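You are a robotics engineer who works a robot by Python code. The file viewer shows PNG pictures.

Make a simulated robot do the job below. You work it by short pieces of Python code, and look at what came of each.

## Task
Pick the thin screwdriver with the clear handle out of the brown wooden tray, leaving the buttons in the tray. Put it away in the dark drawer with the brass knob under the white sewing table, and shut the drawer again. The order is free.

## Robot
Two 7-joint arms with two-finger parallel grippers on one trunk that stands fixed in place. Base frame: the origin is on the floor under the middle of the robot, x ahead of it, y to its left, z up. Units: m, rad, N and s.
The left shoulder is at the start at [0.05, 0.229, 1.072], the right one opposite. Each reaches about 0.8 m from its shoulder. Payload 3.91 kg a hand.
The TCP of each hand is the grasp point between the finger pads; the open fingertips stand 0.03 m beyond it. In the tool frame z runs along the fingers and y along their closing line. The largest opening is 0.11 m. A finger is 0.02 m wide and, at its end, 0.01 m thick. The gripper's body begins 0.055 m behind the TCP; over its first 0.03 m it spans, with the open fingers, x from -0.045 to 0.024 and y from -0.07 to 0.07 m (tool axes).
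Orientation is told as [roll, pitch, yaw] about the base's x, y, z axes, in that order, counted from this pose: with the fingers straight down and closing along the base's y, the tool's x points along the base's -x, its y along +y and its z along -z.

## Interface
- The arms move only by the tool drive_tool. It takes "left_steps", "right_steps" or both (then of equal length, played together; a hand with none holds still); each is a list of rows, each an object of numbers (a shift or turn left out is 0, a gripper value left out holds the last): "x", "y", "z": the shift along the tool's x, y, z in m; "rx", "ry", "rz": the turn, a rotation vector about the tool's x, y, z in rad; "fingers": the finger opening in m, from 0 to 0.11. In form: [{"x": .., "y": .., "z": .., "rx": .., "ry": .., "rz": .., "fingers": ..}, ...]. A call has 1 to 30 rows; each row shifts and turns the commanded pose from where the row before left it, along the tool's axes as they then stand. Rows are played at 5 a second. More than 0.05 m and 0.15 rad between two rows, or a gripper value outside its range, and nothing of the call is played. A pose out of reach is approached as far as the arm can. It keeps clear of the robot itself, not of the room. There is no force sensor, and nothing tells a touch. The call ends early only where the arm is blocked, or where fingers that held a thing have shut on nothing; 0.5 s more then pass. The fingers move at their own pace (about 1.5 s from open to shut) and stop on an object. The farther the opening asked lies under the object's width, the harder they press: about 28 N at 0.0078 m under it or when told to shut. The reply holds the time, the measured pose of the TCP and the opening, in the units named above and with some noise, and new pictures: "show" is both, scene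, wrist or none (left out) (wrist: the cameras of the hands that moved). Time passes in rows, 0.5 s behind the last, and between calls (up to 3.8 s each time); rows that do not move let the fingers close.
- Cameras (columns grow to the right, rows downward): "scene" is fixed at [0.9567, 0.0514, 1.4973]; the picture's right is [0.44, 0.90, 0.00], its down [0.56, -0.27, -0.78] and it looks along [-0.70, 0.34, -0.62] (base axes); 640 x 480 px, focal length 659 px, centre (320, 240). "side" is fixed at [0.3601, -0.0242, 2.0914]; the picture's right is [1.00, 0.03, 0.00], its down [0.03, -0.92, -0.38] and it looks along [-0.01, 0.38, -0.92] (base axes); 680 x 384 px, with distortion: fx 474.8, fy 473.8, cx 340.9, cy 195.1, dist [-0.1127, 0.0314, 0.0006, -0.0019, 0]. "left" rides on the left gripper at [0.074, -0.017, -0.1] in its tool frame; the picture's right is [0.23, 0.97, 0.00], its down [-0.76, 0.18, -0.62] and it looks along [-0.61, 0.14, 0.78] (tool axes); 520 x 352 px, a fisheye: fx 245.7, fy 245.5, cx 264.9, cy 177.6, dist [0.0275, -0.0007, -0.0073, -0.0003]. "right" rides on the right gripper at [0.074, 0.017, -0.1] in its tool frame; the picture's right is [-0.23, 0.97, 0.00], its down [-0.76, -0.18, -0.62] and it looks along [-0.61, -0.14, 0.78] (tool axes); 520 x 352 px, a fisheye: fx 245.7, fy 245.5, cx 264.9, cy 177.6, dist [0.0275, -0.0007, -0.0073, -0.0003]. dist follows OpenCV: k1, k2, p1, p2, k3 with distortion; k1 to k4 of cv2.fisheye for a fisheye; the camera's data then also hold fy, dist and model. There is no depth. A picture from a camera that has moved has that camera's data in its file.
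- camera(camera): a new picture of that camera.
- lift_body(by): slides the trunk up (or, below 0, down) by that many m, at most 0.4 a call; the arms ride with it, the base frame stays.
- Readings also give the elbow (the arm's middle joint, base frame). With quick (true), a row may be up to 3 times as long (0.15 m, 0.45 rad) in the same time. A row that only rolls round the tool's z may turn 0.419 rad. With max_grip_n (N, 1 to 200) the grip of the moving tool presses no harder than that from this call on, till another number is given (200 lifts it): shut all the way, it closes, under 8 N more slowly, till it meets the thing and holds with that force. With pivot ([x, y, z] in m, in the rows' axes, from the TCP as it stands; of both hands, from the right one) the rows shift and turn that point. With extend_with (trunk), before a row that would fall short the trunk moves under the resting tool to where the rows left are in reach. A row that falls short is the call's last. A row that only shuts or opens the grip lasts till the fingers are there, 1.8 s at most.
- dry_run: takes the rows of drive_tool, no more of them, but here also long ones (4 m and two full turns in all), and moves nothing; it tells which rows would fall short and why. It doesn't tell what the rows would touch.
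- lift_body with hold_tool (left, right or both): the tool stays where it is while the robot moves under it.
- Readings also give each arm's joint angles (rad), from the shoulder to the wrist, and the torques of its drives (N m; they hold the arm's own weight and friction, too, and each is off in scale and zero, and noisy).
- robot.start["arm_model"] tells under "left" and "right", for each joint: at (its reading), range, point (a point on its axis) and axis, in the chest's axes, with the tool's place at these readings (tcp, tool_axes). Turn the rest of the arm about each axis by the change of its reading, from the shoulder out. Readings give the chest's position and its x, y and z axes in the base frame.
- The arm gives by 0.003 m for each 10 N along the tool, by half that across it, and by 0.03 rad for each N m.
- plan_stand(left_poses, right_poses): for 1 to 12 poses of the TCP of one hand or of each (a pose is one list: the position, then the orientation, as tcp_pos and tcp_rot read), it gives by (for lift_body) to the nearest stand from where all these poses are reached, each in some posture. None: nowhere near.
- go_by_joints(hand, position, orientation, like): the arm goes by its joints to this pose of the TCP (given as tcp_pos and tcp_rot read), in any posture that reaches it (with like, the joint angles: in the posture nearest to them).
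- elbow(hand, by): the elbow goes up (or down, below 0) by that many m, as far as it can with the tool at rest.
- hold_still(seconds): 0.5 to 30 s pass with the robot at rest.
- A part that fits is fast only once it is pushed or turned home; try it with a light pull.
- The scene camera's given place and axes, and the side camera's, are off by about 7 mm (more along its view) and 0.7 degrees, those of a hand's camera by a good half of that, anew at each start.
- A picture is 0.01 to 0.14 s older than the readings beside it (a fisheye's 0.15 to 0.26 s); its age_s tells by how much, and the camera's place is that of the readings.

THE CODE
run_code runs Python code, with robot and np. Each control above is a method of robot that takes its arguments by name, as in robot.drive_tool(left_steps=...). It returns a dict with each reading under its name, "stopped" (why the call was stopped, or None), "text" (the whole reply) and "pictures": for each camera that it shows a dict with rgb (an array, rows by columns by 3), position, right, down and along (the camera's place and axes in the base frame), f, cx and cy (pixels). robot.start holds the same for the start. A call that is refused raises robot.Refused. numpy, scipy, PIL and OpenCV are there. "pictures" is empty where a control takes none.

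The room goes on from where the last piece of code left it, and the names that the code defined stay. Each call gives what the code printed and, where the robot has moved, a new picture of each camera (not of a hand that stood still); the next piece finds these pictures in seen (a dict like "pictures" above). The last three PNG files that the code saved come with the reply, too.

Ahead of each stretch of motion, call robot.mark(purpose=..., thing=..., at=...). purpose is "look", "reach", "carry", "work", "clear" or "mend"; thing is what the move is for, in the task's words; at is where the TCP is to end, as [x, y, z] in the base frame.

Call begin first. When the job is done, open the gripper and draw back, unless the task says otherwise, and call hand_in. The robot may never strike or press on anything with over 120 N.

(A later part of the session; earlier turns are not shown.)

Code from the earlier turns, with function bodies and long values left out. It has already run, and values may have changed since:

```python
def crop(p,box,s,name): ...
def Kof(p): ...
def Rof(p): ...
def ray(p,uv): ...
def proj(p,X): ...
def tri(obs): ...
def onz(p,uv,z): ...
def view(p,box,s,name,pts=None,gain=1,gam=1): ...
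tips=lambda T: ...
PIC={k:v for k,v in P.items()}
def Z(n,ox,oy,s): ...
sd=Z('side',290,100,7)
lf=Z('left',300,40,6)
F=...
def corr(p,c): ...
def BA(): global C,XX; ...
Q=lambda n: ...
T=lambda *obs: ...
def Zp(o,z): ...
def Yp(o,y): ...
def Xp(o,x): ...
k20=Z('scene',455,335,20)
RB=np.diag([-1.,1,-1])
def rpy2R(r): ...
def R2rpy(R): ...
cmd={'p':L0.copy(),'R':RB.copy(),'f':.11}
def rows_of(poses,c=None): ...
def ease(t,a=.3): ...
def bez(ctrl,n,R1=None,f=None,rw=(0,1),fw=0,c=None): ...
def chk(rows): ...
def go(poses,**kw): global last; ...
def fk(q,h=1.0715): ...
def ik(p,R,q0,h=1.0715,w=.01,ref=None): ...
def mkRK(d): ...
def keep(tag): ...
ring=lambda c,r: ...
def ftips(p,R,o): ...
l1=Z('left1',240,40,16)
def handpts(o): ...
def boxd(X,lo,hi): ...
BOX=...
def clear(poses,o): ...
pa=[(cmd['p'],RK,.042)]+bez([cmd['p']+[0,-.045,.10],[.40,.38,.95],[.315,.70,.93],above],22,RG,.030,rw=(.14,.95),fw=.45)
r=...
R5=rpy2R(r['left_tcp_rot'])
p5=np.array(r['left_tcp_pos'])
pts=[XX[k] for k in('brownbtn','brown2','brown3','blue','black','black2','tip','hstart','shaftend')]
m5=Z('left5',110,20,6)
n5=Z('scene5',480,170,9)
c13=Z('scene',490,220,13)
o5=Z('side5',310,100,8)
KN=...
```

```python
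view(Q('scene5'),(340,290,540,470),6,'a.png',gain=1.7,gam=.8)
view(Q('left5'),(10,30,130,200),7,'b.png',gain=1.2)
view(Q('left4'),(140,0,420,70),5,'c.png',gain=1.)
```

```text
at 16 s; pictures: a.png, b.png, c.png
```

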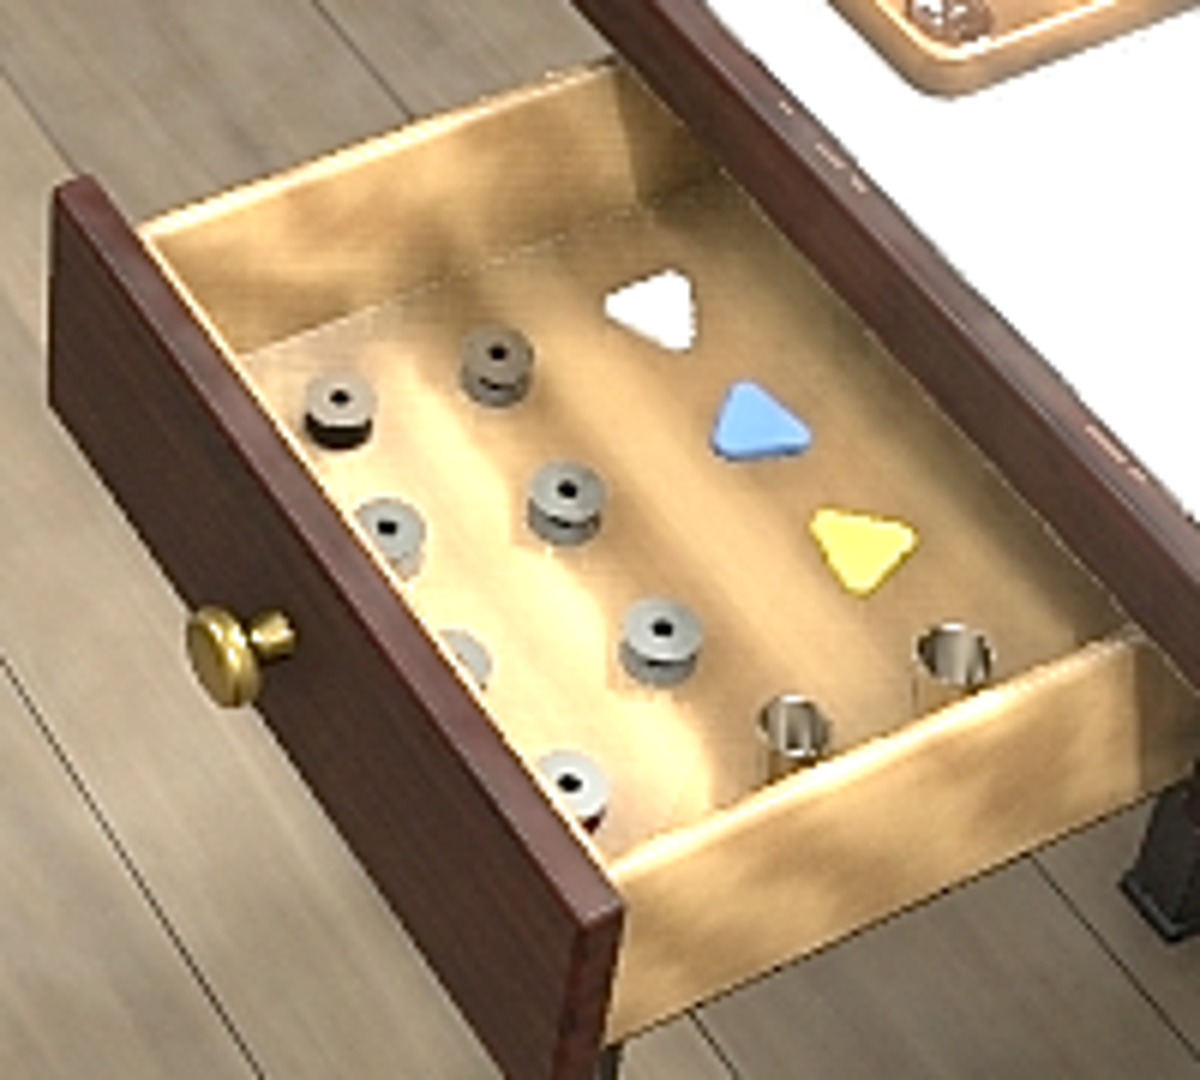

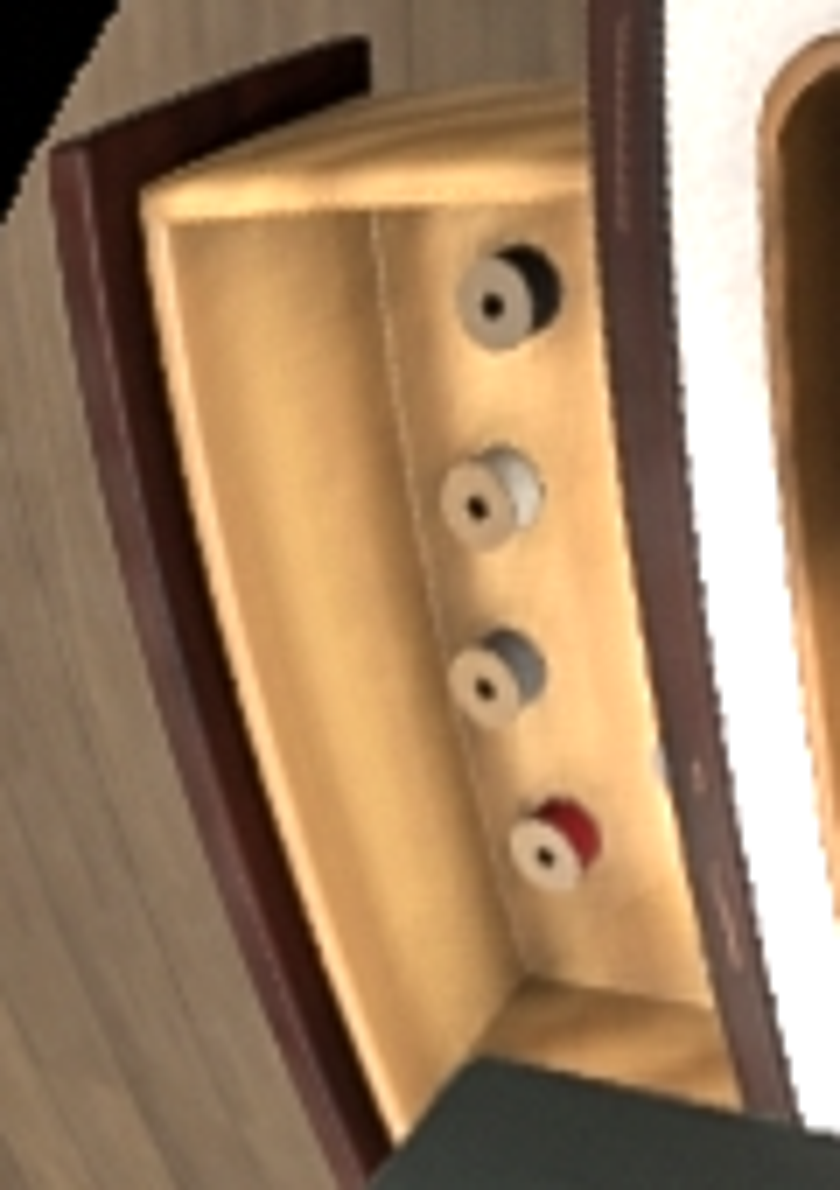

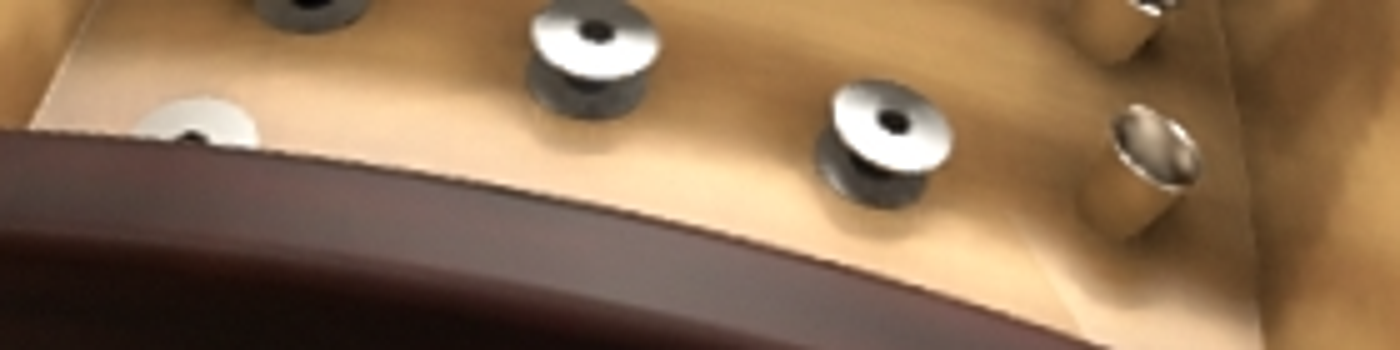

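```python
a5=Z('scene5',340,290,6);b5=Z('left5',10,30,7);l4=Z('left4',140,0,5)
D={'A1':[a5(339,398),b5(492,305),o5(240,1018),l4(191,141)],'A2':[a5(387,527),b5(477,507),o5(353,1052)],'A3':[b5(485,688),o5(465,1073)],'A4':[a5(569,783),b5(545,856),o5(579,1062)],
'B1':[a5(497,353),o5(256,910)],'B2':[a5(567,489),o5(381,933),l4(597,31)],'B3':[a5(662,628),o5(503,948),l4(894,122)],'T1':[a5(794,724),l4(1157,147)]}
OB={}
for k,v in D.items(): X,e=T(*v);OB[k]=X;print(k,X,e)
print('bobbin r',np.linalg.norm(Zp(l4(531,35),.662)-Zp(l4(660,42),.662))/2)
print('floor', [Zp(o,.650) for o in(a5(245,357),a5(640,208),l4(32,128),l4(1262,340),b5(375,215),b5(527,980))])
print('knob',T(a5(225,657),o5(427,1207)),'frontTL',T(a5(56,188),b5(52,152)),'table edge',Zp(b5(590,200),.758),Zp(b5(700,930),.758))
def rectd(P2,c,yaw,x0,x1,y0,y1):
    d=(P2-c)@np.array([[np.cos(yaw),-np.sin(yaw)],[np.sin(yaw),np.cos(yaw)]])
    return np.linalg.norm(np.maximum(np.maximum([x0,y0]-d,d-[x1,y1]),0),axis=1)-.0103
def score(x,y,yaw,gx,o=.021,v=False):
    O=np.array([a[:2] for a in OB.values()]);c=np.array([x,y])
    a=rectd(O,c,yaw,-.01,.01,-o/2-.01,o/2+.01);b=rectd(O,c,yaw,.270-gx,.333-gx,-.0078,.0078);s=rectd(O,c,yaw,0,.425-gx,-.002,.002)
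    if v:print(dict(zip(OB,zip(a.round(4),b.round(4),s.round(4)))))
    return min(a.min(),b.min(),s.min(),x+.270-gx-.310,.523-(x+.425-gx))
for gx in(.30,.305,.311,.315):
    best=max((score(x,y,w,gx),x,y,np.degrees(w)) for x in np.arange(.35,.425,.001) for y in np.arange(.48,.506,.001) for w in np.radians(np.arange(-16,5,2)))
    print(gx,np.array(best))
```

```text
A1 [0.3417 0.4772 0.661 ] [0.0015 0.0006 0.0003 0.0019]
A2 [0.3864 0.4645 0.6602] [0.0005 0.0002 0.0004]
A3 [0.431  0.4572 0.6607] [0.0002 0.0002]
A4 [0.4761 0.4631 0.6603] [0.0004 0.0002 0.0005]
B1 [0.3464 0.5237 0.6603] [0.0003 0.0003]
B2 [0.3972 0.5142 0.6627] [0.0008 0.0006 0.0006]
B3 [0.4465 0.5103 0.6624] [0.0008 0.001  0.0009]
T1 [0.4916 0.5186 0.6707] [0.0004 0.0004]
bobbin r 0.010320076245824535
floor [array([0.3089, 0.4651, 0.65  ]), array([0.3092, 0.5982, 0.65  ]), array([0.3096, 0.4889, 0.65  ]), array([0.5261, 0.504 , 0.65  ]), array([0.3244, 0.4375, 0.65  ]), array([0.526 , 0.4357, 0.65  ])]
knob (array([0.4164, 0.3965, 0.6785]), array([0., 0.])) frontTL (array([0.2878, 0.4149, 0.7204]), array([0.0006, 0.0006])) table edge [0.2948 0.5755 0.758 ] [0.4083 0.5759 0.758 ]
0.3 [ 0.0038  0.369   0.496  -8.    ]
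0.305 [ 0.0038  0.369   0.496  -8.    ]
0.311 [ 0.0039  0.369   0.496  -8.    ]
0.315 [ 0.0043  0.369   0.497  -6.    ]
at 16 s; pictures: none, as the robot has not moved
```

```python
gS=np.array([.310,.7276,.809])
robot.mark(purpose='reach',thing='thin screwdriver with the clear handle',at=gS.tolist())
p=bez([gS],6,RB,None);r=go(p)
```

```text
stopped None t 17.4 pos [0.3099, 0.7265, 0.8099] cmd [0.31   0.7276 0.809 ] rot [0.0, 0.001, -0.006] [0. 0. 0.] open 0.0305
q [1.225, 1.513, -1.485, 0.895, 1.719, -1.36, -0.639] tau [5.56, 6.21, 2.77, -1.03, -0.05, -0.15, -0.05] elbow [0.0868, 0.5415, 1.0609] chest [-0.0005, -0.0005, 1.0719]
at 17 s; pictures: scene, left, side
```

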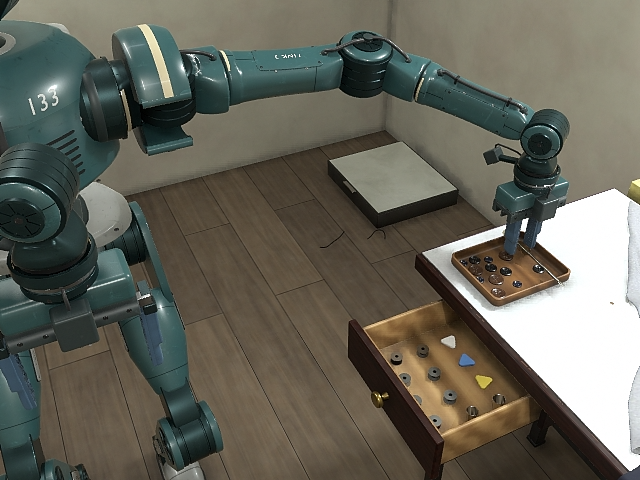

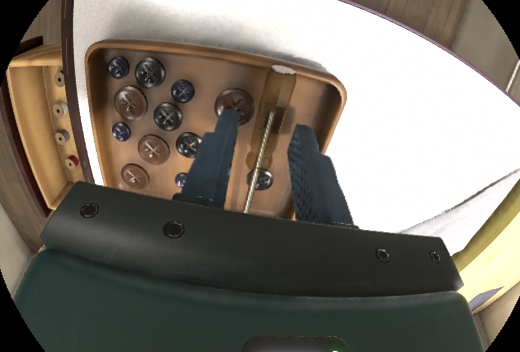

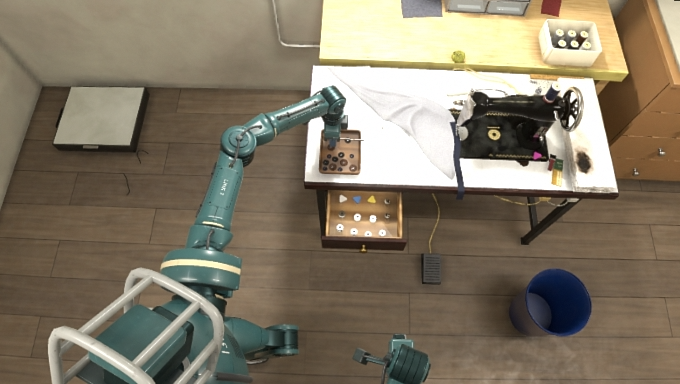

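```python
keep('6');R6=rpy2R(r['left_tcp_rot']);p6=np.array(r['left_tcp_pos'])
pts=[XX[k] for k in('brownbtn','brown2','black','hstart','shaftend','hend')]
view(Q('left6'),(200,50,350,220),7,'a.png',pts+ftips(p6,R6,.0305),gain=1.3)
view(Q('scene6'),(490,220,570,295),13,'b.png',pts+ftips(p6,R6,.0305),gain=1.4)
```

```text
at 17 s; pictures: a.png, b.png
```

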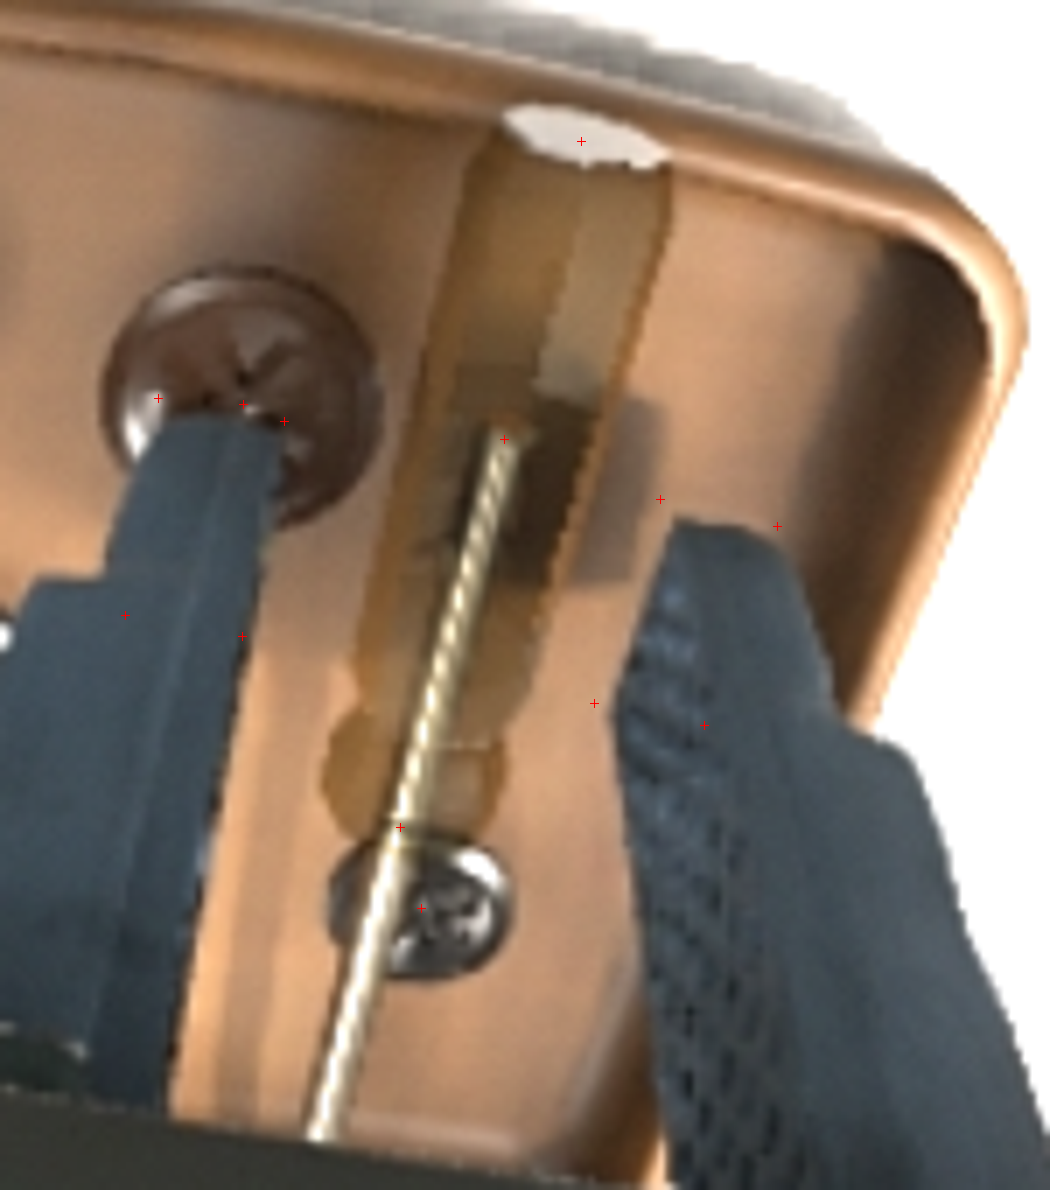

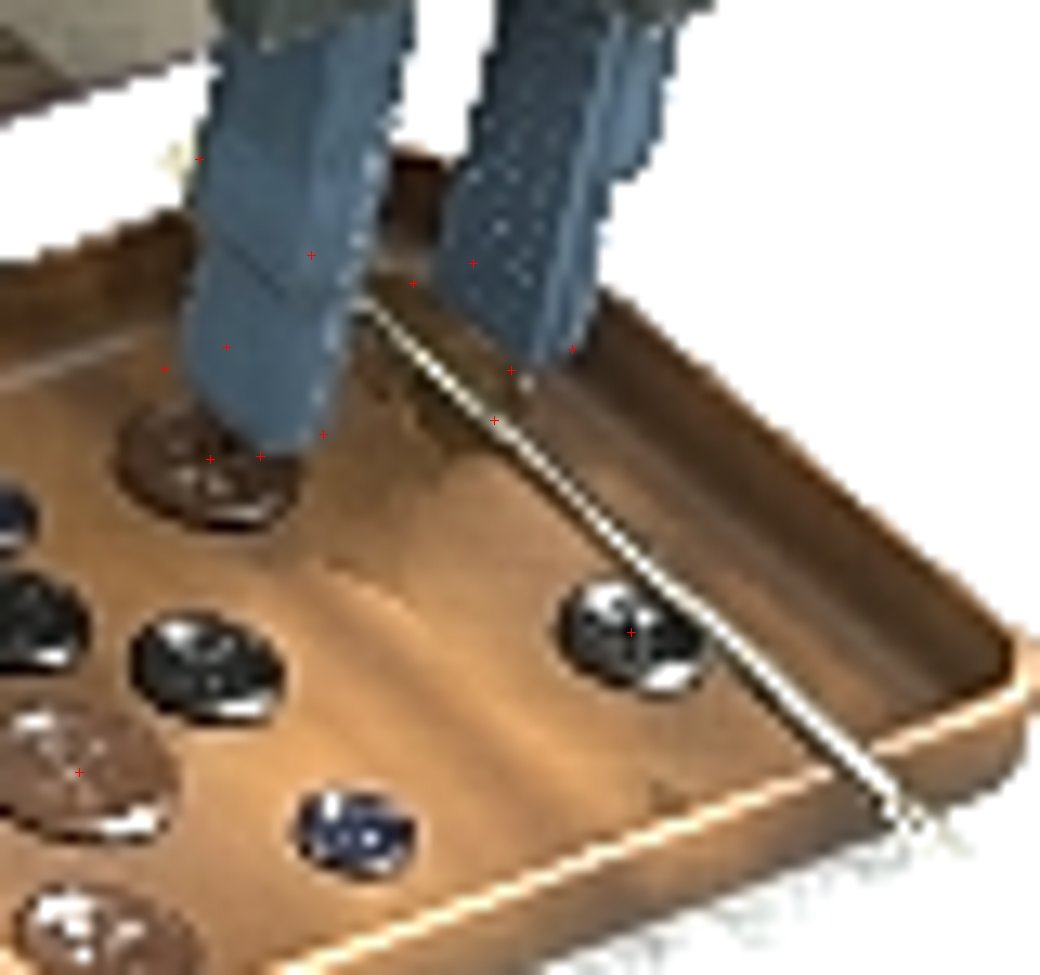

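```python
g=cmd['p']+[0,0,-.0023]
RP=rpy2R([0,0,np.radians(-7.5)]);over=np.array([.369,.496,.725]);place=np.array([.369,.496,.682])
pc=bez([g+[0,0,.09],[.33,.66,.93],[.369,.47,.93],[.369,.496,.83],over],19,RP,0.,rw=(.25,.85),c={'p':g,'R':RB})
chk(rows_of(pc,{'p':g,'R':RB}))
mn={k:min(boxd(q+np.r_[handpts(.015),[[.04,0,.031],[-.115,0,.031]]]@S.T,*b) for q,S,f in pc[4:]) for k,b in BOX.items()};print(mn);print(np.array([q for q,_,_ in pc]))
d=robot.dry_run(left_steps=rows_of([(g,RB,0.)]+pc+[(place,RP,0.)]))['text'];print(d)
if 'every row' in d and min(mn.values())>.02:
    r=go([(g,RB,None),(g,RB,0.)])
    if .010<r['left_opening']<.018:
        robot.mark(purpose='carry',thing='thin screwdriver with the clear handle',at=place.tolist())
        r=go(pc)
```

```text
19 max 0.03166211157042714 0.016403470413480545
{'table': np.float64(0.021019327879749677), 'tray': np.float64(0.04147828734235617), 'front': np.float64(0.043441846815009386)}
[[0.31   0.7276 0.8095]
 [0.3101 0.7272 0.8178]
 [0.3107 0.7251 0.8315]
 [0.3124 0.7188 0.8499]
 [0.3161 0.7046 0.87  ]
 [0.3221 0.6807 0.8874]
 [0.3291 0.6517 0.898 ]
 [0.3365 0.6212 0.9022]
 [0.3438 0.5905 0.9004]
 [0.351  0.5607 0.8922]
 [0.3576 0.534  0.8767]
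 [0.3629 0.5135 0.8533]
 [0.3664 0.5013 0.8244]
 [0.3681 0.4964 0.7945]
 [0.3688 0.4955 0.7695]
 [0.369  0.4957 0.75  ]
 [0.369  0.4959 0.7361]
 [0.369  0.496  0.7278]
 [0.369  0.496  0.725 ]]
every row is in reach
stopped None t 18.1 pos [0.3111, 0.727, 0.8077] cmd [0.31   0.7276 0.8067] rot [0.0, 0.003, 0.004] [0. 0. 0.] open 0.0137
q [1.22, 1.51, -1.487, 0.892, 1.723, -1.353, -0.632] tau [5.15, 6.79, 2.58, -0.86, 0.02, -0.07, 0.01] elbow [0.0845, 0.5366, 1.0629] chest [-0.0005, -0.0005, 1.0719]
stopped None t 22.4 pos [0.368, 0.4978, 0.7248] cmd [0.369 0.496 0.725] rot [-0.004, 0.002, -0.133] [ 0.      0.     -0.1309] open 0.0137
q [1.197, 1.452, -1.66, 1.642, 1.491, -1.117, 0.079] tau [6.49, 5.04, 3.76, 0.12, 0.09, -0.03, -0.07] elbow [0.1008, 0.5342, 1.0483] chest [-0.0005, -0.0005, 1.0719]
at 22 s; pictures: scene, left, side
```

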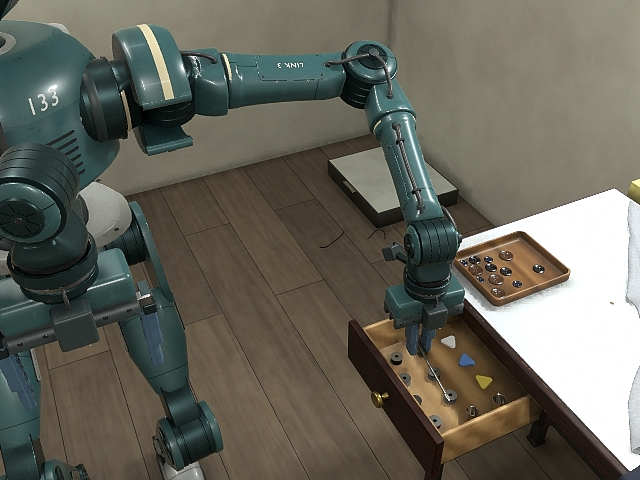

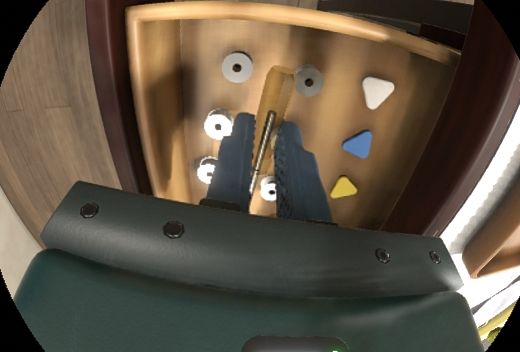

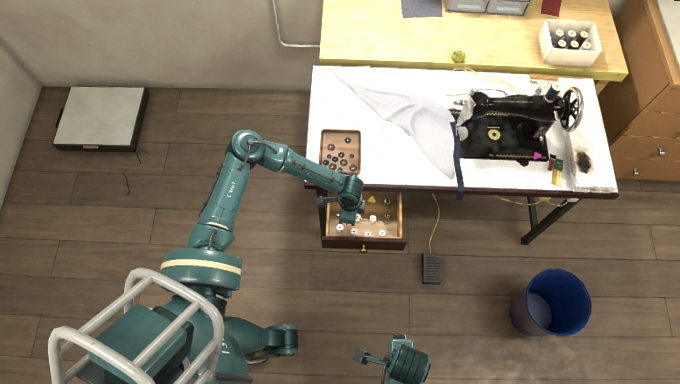

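```python
keep('7');R7=rpy2R(r['left_tcp_rot']);p7=np.array(r['left_tcp_pos'])
view(Q('left7'),(170,30,410,220),6,'a.png',list(OB.values())+ftips(p7,R7,.0137))
view(Q('scene7'),(380,280,500,430),7,'b.png',list(OB.values())+ftips(p7,R7,.0137),gain=1.7,gam=.8)
view(Q('side7'),(305,165,415,260),10,'c.png',list(OB.values()))
```

```text
at 22 s; pictures: a.png, b.png, c.png
```

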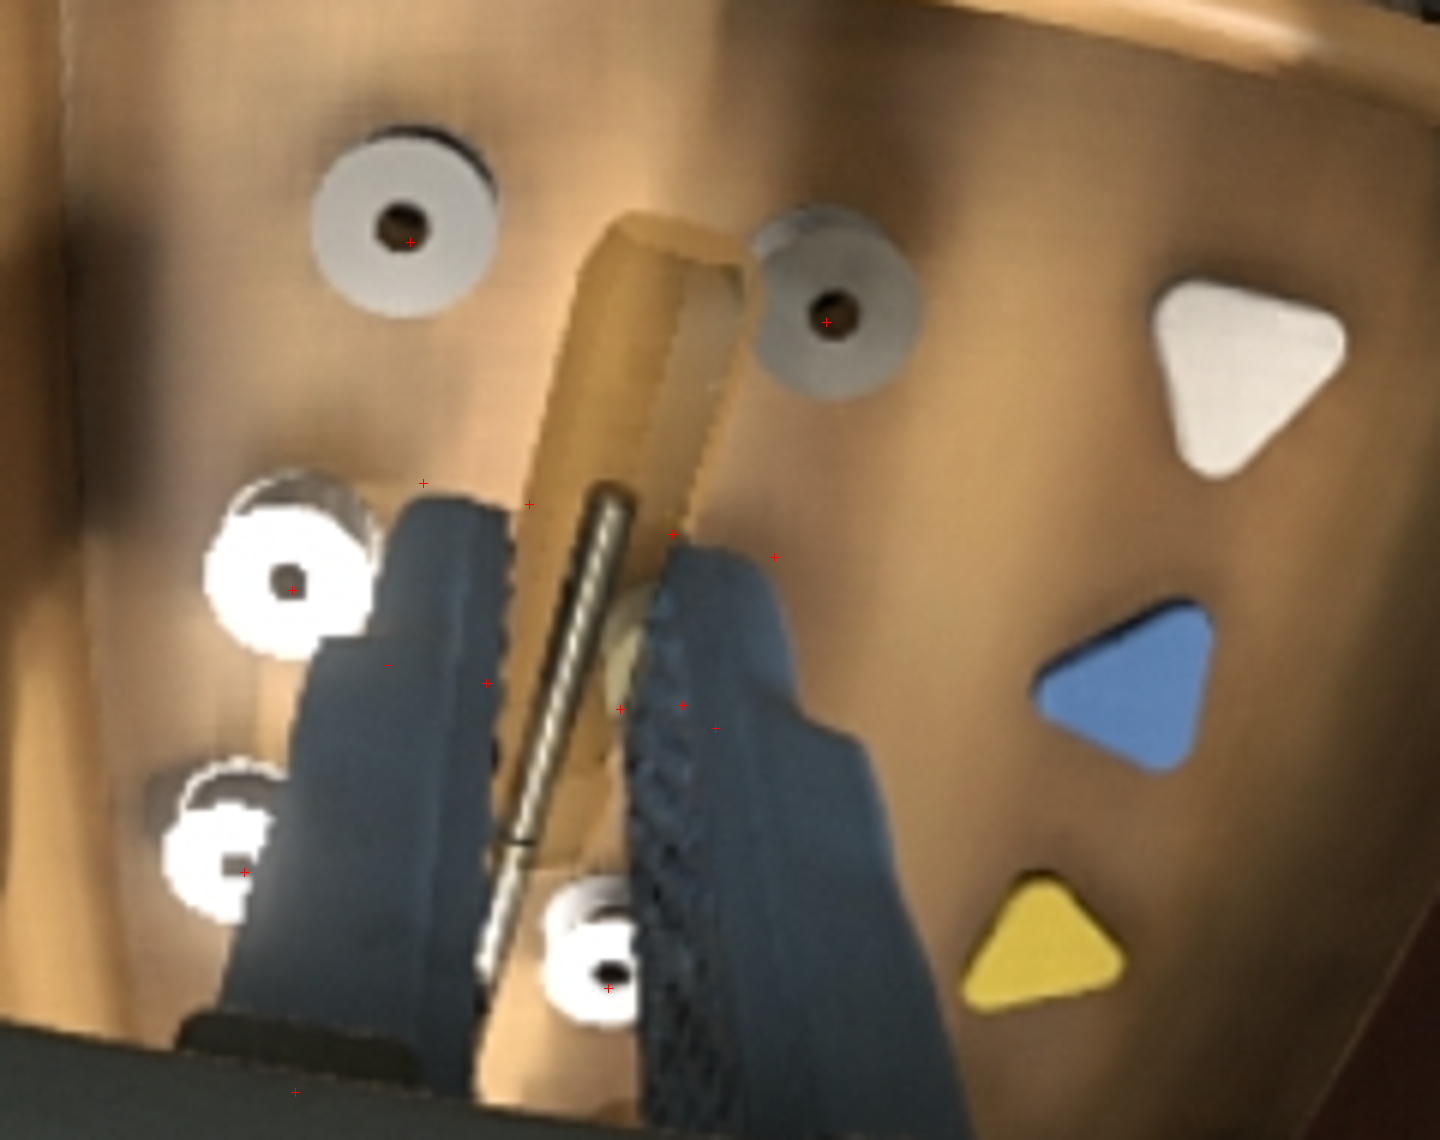

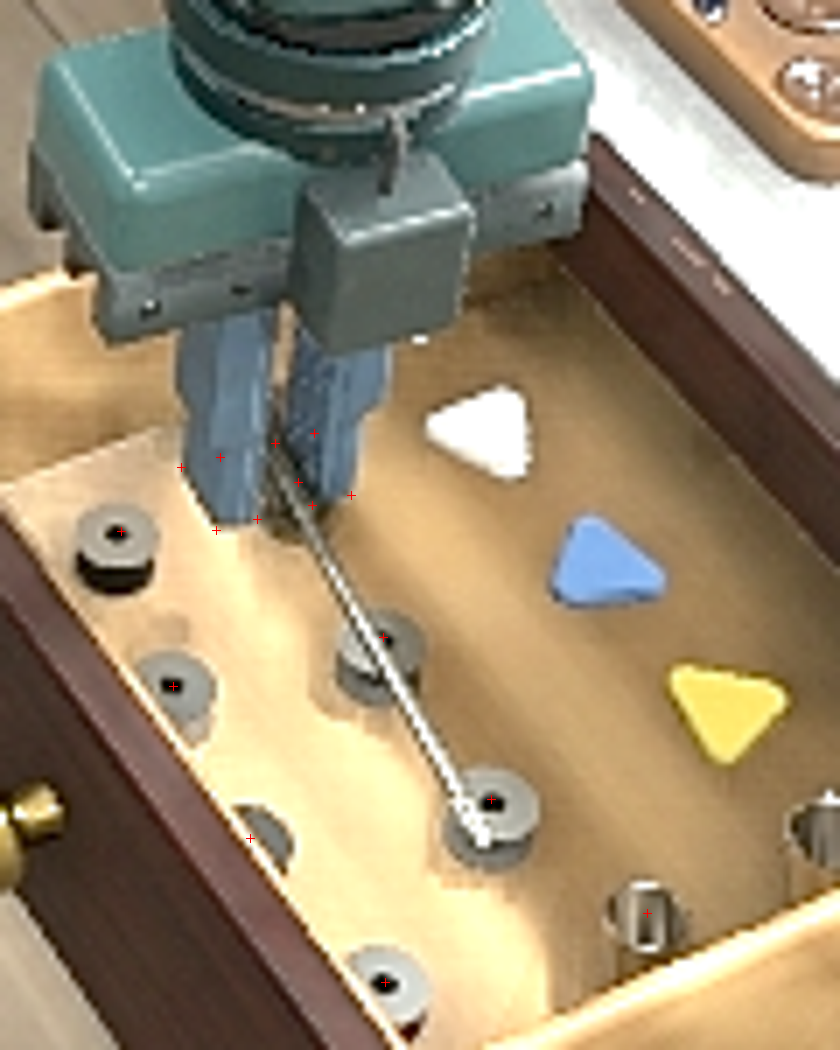

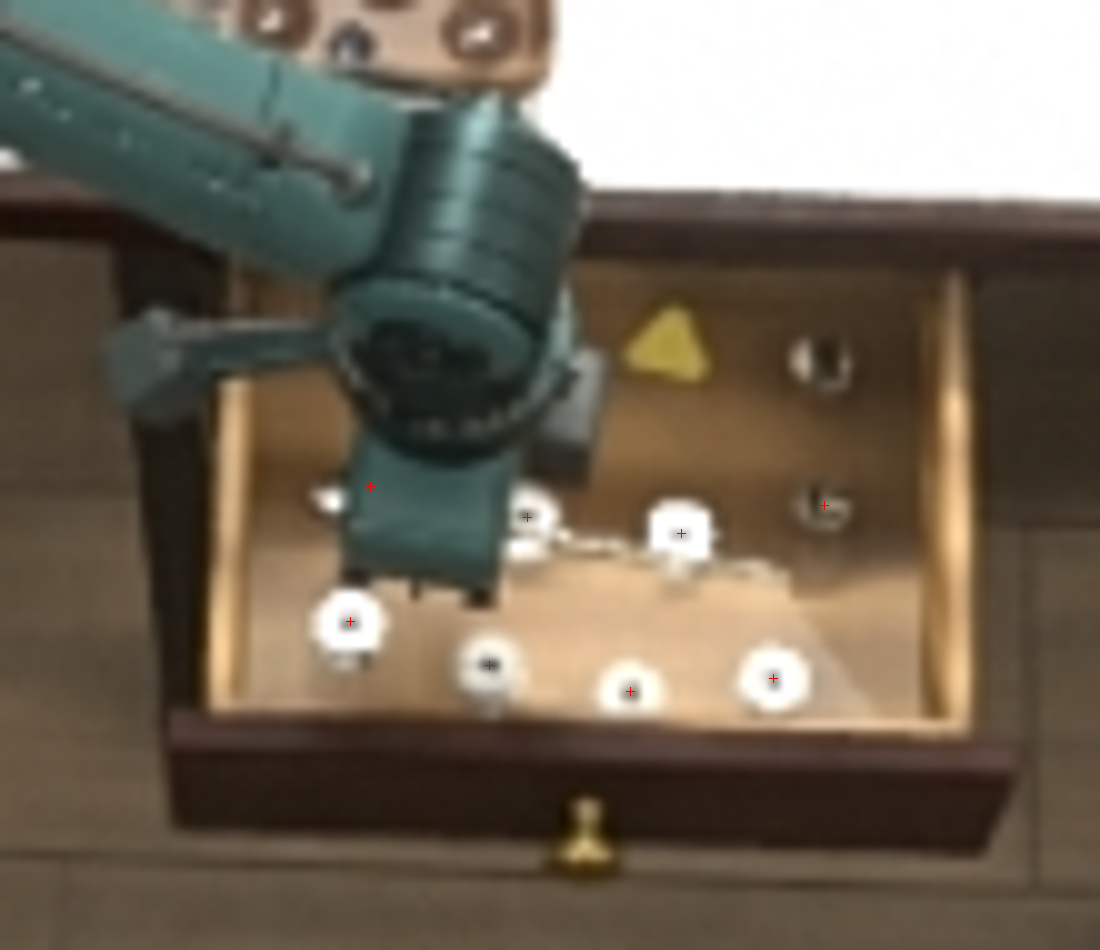

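```python
m7=Z('left7',170,30,6);n7=Z('scene7',380,280,7);o7=Z('side7',305,165,10)
for k,v in {'A1':[m7(402,227),n7(116,534)],'A2':[m7(288,581),n7(172,685)],'B1':[m7(834,315),a5(497,353)],'B3':[m7(611,972),n7(492,803)],'white':[m7(1238,361),n7(489,432)],'yellow':[m7(1043,955),n7(726,705)],'tip':[n7(492,856),o7(790,577)],'hstart':[m7(517,848),n7(303,518)]}.items():print(k,*T(*v))
print('A1 bottom',[Zp(n7(115,593),z) for z in(.648,.65,.652)],'top edge',Zp(n7(118,565),.662))
print('body corner',Zp(n7(583,228),p7[2]+.055), Zp(n7(112,344),p7[2]+.055))
for nm,uv in{'A1':(402,227),'A2':(288,581),'B1':(834,315),'B3':(611,972)}.items():print(nm,Zp(m7(*uv),.662))
print(p7,[Zp(m7(*uv),p7[2]-.029) for uv in[(512,512),(681,546),(612,493)]])
```

```text
A1 [0.3405 0.4763 0.6595] [0.0002 0.0002]
A2 [0.3856 0.4643 0.6597] [0.0004 0.0004]
B1 [0.3457 0.5246 0.6593] [0. 0.]
B3 [0.4458 0.5109 0.6597] [0.0004 0.0004]
white [0.3454 0.5798 0.6499] [0.0004 0.0004]
yellow [0.4421 0.5789 0.6532] [0.0001 0.0001]
tip [0.4783 0.485  0.694 ] [0.0004 0.0004]
hstart [0.3888 0.4935 0.7055] [0.0003 0.0003]
A1 bottom [array([0.348 , 0.4727, 0.648 ]), array([0.3494, 0.4717, 0.65  ]), array([0.3509, 0.4707, 0.652 ])] top edge [0.351  0.4708 0.662 ]
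body corner [0.398  0.5512 0.7798] [0.383  0.4416 0.7798]
A1 [0.3398 0.4763 0.662 ]
A2 [0.3841 0.4643 0.662 ]
B1 [0.3449 0.5241 0.662 ]
B3 [0.4436 0.5103 0.662 ]
[0.368  0.4978 0.7248] [array([0.3576, 0.4907, 0.6958]), array([0.3595, 0.5066, 0.6958]), array([0.3548, 0.4996, 0.6958])]
at 22 s; pictures: none, as the robot has not moved
```

```python
place=np.array([.3685,.4954,.680])
robot.mark(purpose='carry',thing='thin screwdriver with the clear handle',at=place.tolist())
r=go(bez([place],7,RP,0.))
```

```text
stopped None t 24.1 pos [0.369, 0.4979, 0.6787] cmd [0.3685 0.4954 0.68  ] rot [-0.004, 0.002, -0.133] [ 0.      0.     -0.1309] open 0.0137
q [1.11, 1.379, -1.691, 1.553, 1.485, -0.998, 0.073] tau [6.28, 6.52, 2.93, -0.12, 0.1, 0.16, -0.04] elbow [0.1166, 0.5286, 1.0326] chest [-0.0005, -0.0005, 1.072]
at 24 s; pictures: scene, left, side
```

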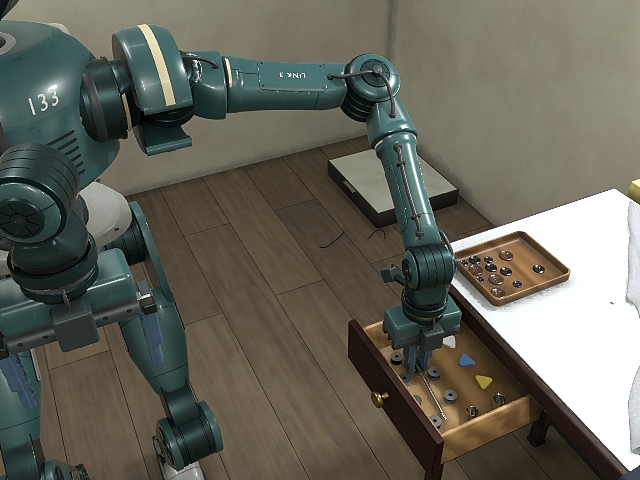

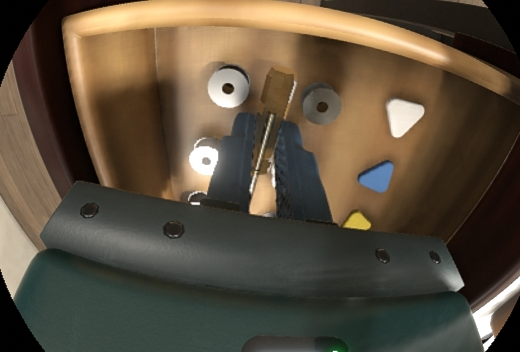

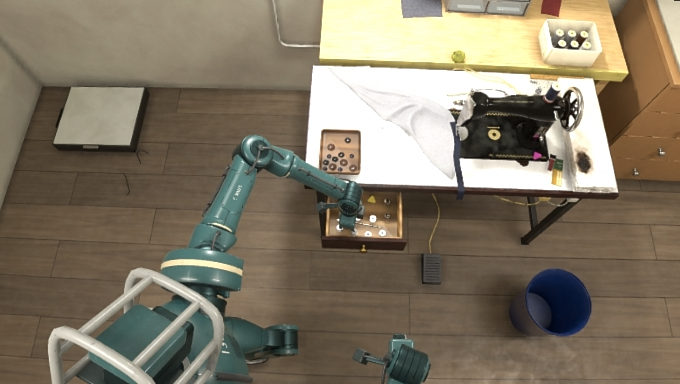

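```python
keep('8')
view(Q('left8'),(170,30,410,220),5,'a.png',list(OB.values()))
view(Q('scene8'),(380,330,490,440),8,'b.png',list(OB.values())+[[.4783,.485,.649]],gain=1.7,gam=.8)
RC=rpy2R([np.radians(52),0,0]);prep=np.array([.4165,.350,.690]);shut=np.array([.4165,.546,.690])
c0=cmd['p']
pd=bez([c0+[0,0,.10],[.37,.50,.84],[.40,.38,.84],[.4165,.33,.78],prep],17,RC,0.,rw=(.3,.95),fw=.33);chk(rows_of(pd))
BOX['knob']=([.403,.391,.665],[.43,.414,.692]);BOX.pop('tray',None)
clear(pd,.021);clear([(shut,RC,0)],0)
print(robot.dry_run(left_steps=rows_of(pd+[(shut,RC,0.),(shut+[0,-.10,.08],RC,.08)]))['text'])
```

```text
17 max 0.02845861771011969 0.11846306335622583
[0.369 0.495 0.683] [ 0.    0.   -0.13] {'table': np.float64(0.007), 'front': np.float64(0.015), 'knob': np.float64(0.051)}
[0.369 0.495 0.691] [ 0.    0.   -0.13] {'table': np.float64(0.007), 'front': np.float64(0.023), 'knob': np.float64(0.058)}
[0.369 0.495 0.705] [ 0.    0.   -0.13] {'table': np.float64(0.007), 'front': np.float64(0.037), 'knob': np.float64(0.062)}
[0.369 0.495 0.725] [ 0.    0.   -0.13] {'table': np.float64(0.021), 'front': np.float64(0.039), 'knob': np.float64(0.065)}
[0.37  0.492 0.75 ] [ 0.    0.   -0.13] {'table': np.float64(0.046), 'front': np.float64(0.043), 'knob': np.float64(0.068)}
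[0.372 0.484 0.777] [ 0.01  0.   -0.13] {'table': np.float64(0.066), 'front': np.float64(0.042), 'knob': np.float64(0.077)}
[0.377 0.467 0.799] [ 0.06  0.   -0.12] {'table': np.float64(0.085), 'front': np.float64(0.049), 'knob': np.float64(0.085)}
[0.384 0.442 0.81 ] [ 0.15  0.01 -0.11] {'table': np.float64(0.11), 'front': np.float64(0.055), 'knob': np.float64(0.087)}
[0.392 0.415 0.81 ] [ 0.26  0.01 -0.09] {'table': np.float64(0.134), 'front': np.float64(0.054), 'knob': np.float64(0.084)}
[0.4   0.389 0.8  ] [ 0.38  0.01 -0.08] {'table': np.float64(0.156), 'front': np.float64(0.051), 'knob': np.float64(0.073)}
[0.407 0.368 0.783] [ 0.5   0.01 -0.06] {'table': np.float64(0.174), 'front': np.float64(0.044), 'knob': np.float64(0.061)}
[0.412 0.353 0.759] [ 0.62  0.01 -0.04] {'table': np.float64(0.187), 'front': np.float64(0.035), 'knob': np.float64(0.046)}
[0.415 0.347 0.734] [ 0.73  0.01 -0.02] {'table': np.float64(0.192), 'front': np.float64(0.031), 'knob': np.float64(0.031)}
[0.416 0.347 0.715] [ 0.83  0.   -0.01] {'table': np.float64(0.193), 'front': np.float64(0.031), 'knob': np.float64(0.018)}
[0.416 0.348 0.701] [ 0.88  0.   -0.  ] {'table': np.float64(0.193), 'front': np.float64(0.03), 'knob': np.float64(0.009)}
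[0.416 0.349 0.693] [ 0.91  0.   -0.  ] {'table': np.float64(0.193), 'front': np.float64(0.028), 'knob': np.float64(0.005)}
[0.416 0.35  0.69 ] [0.91 0.   0.  ] {'table': np.float64(0.193), 'front': np.float64(0.028), 'knob': np.float64(0.005)}
[0.416 0.546 0.69 ] [0.91 0.   0.  ] {'table': np.float64(0.033), 'front': np.float64(0.0), 'knob': np.float64(0.015)}
every row is in reach
at 24 s; pictures: scene, side, a.png, b.png
```

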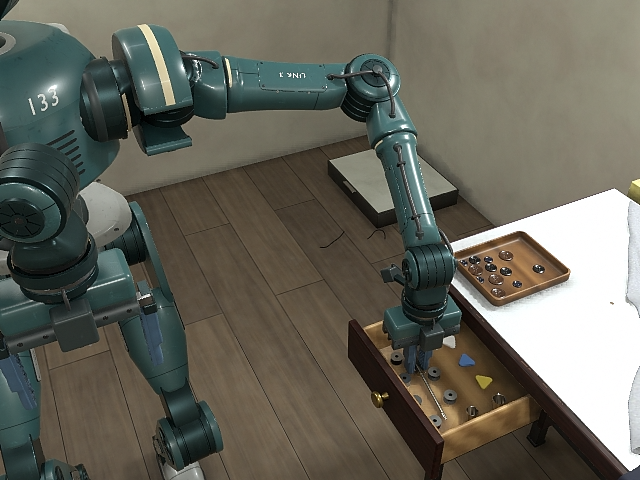

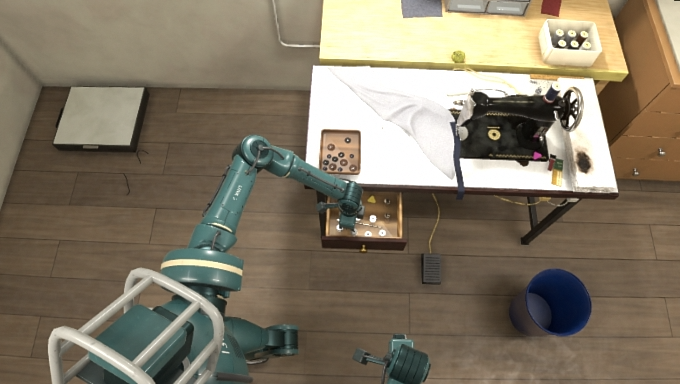

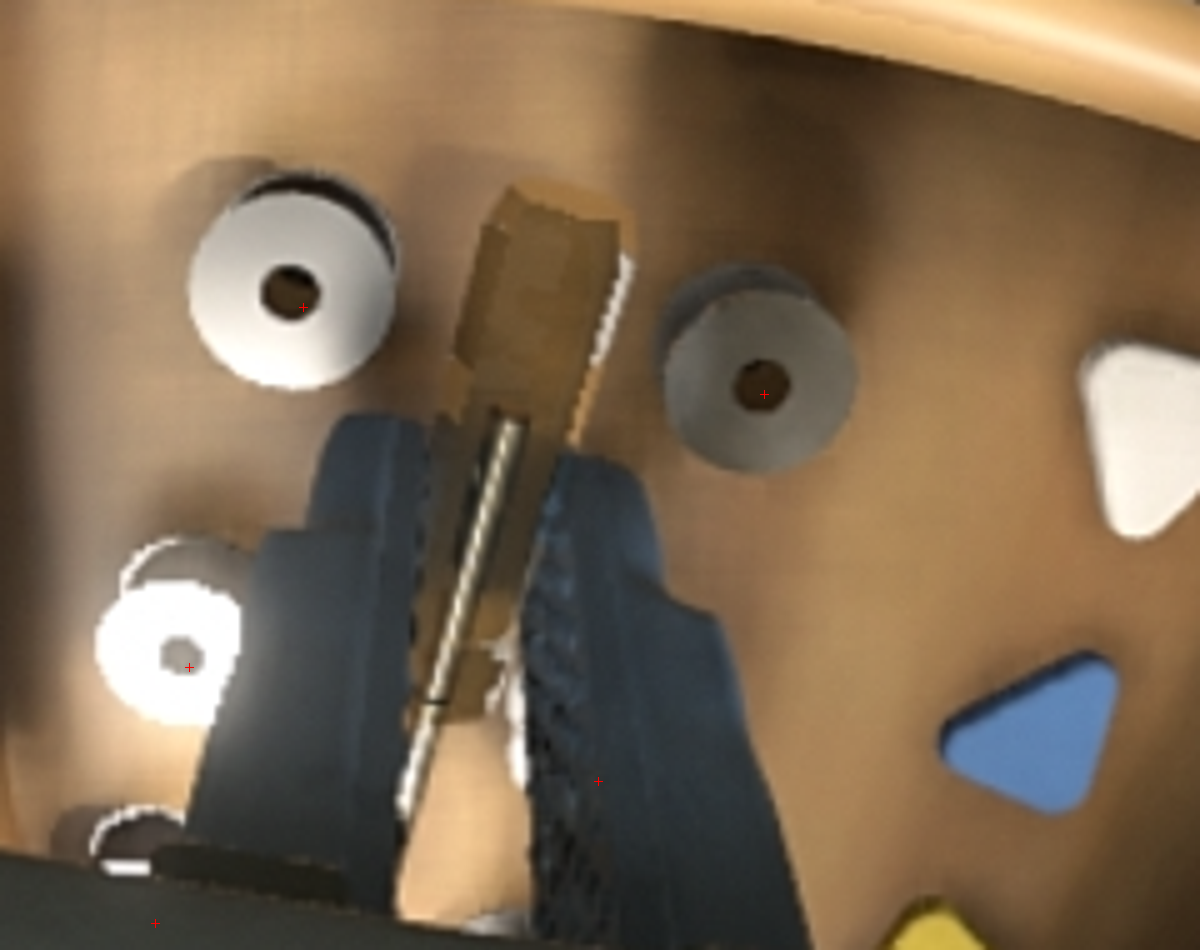

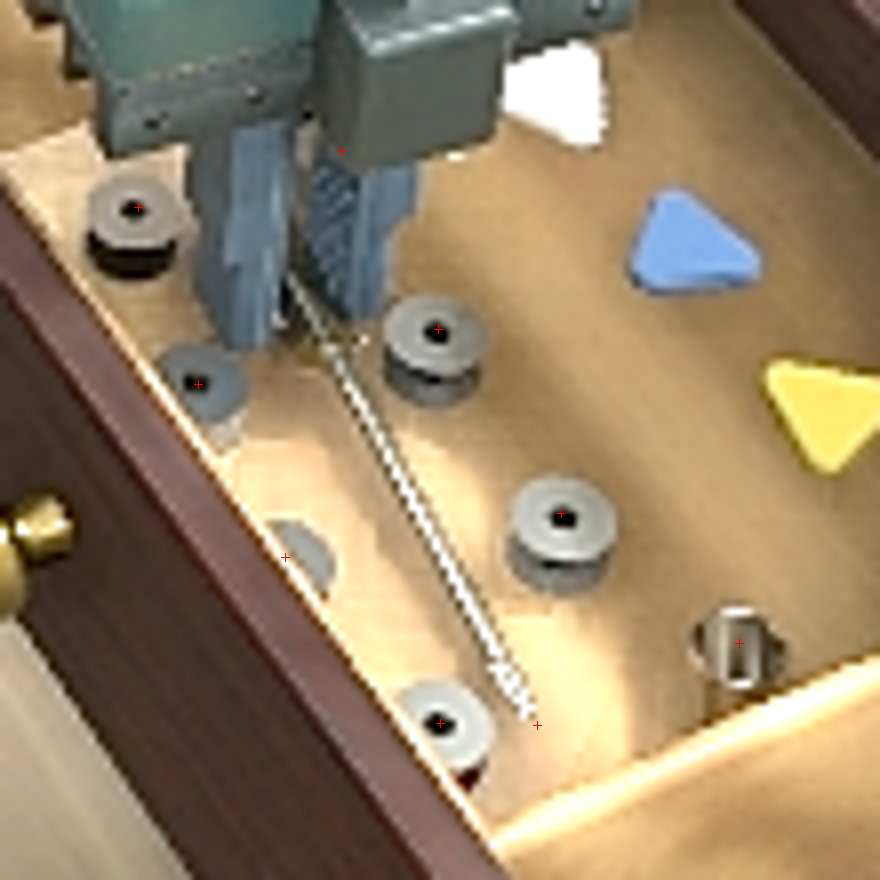

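```python
m8=Z('left8',170,30,5);n8=Z('scene8',380,330,8)
G={k:T(*v) for k,v in {'A1':[m8(291,292),n8(133,208)],'A2':[m8(181,654),n8(197,383)],'B1':[m8(762,385),a5(497,353)],'hstart':[m8(433,706),n8(335,358)],'A1h':[m8(291,292),m7(402,227)],'A2h':[m8(181,654),m7(288,581)],'bluec':[m8(940,748),m7(1032,697),n8(628,272)]}.items()}
for k,v in G.items():print(k,*v)
hr=lambda c,r,dz,n=16:[c+[r*np.cos(a),r*np.sin(a),dz] for a in np.linspace(0,2*np.pi,n,endpoint=False)]
pts=sum([hr(G[k][0],.0103,0)+hr(G[k][0],.0103,-.0115) for k in('A1','A2','B1')],[])
view(Q('left8'),(180,55,350,185),8,'a.png',pts)
ims=[robot.camera(camera='scene')['pictures']['scene']['rgb'].astype(float) for _ in range(3)]
q=dict(Q('scene8'));q['rgb']=np.mean(ims,0)
view(q,(405,360,470,430),15,'b.png',hr(np.array([.4458,.5109,.6597]),.0103,-.0115),gain=1.25)
print(fk(np.array(r['left_joint angles']),1.072)[0], PIC['left8']['position'],PIC['left7']['position'],PIC['left6']['position'])
```

```text
A1 [0.3406 0.4762 0.6603] [0.0003 0.0003]
A2 [0.3854 0.4641 0.6595] [0.0007 0.0007]
B1 [0.3459 0.5239 0.6596] [0.0005 0.0005]
hstart [0.3913 0.4937 0.658 ] [0.0002 0.0002]
A1h [0.3394 0.4764 0.6635] [0.0001 0.0001]
A2h [0.386  0.4635 0.6583] [0.0002 0.0002]
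bluec [0.3956 0.5625 0.6534] [0.0009 0.0007 0.0003]
[0.369  0.4972 0.6807] [0.2946 0.4896 0.781 ] [0.2938 0.4901 0.8268] [0.2381 0.7107 0.9103]
at 24 s; pictures: a.png, b.png
```

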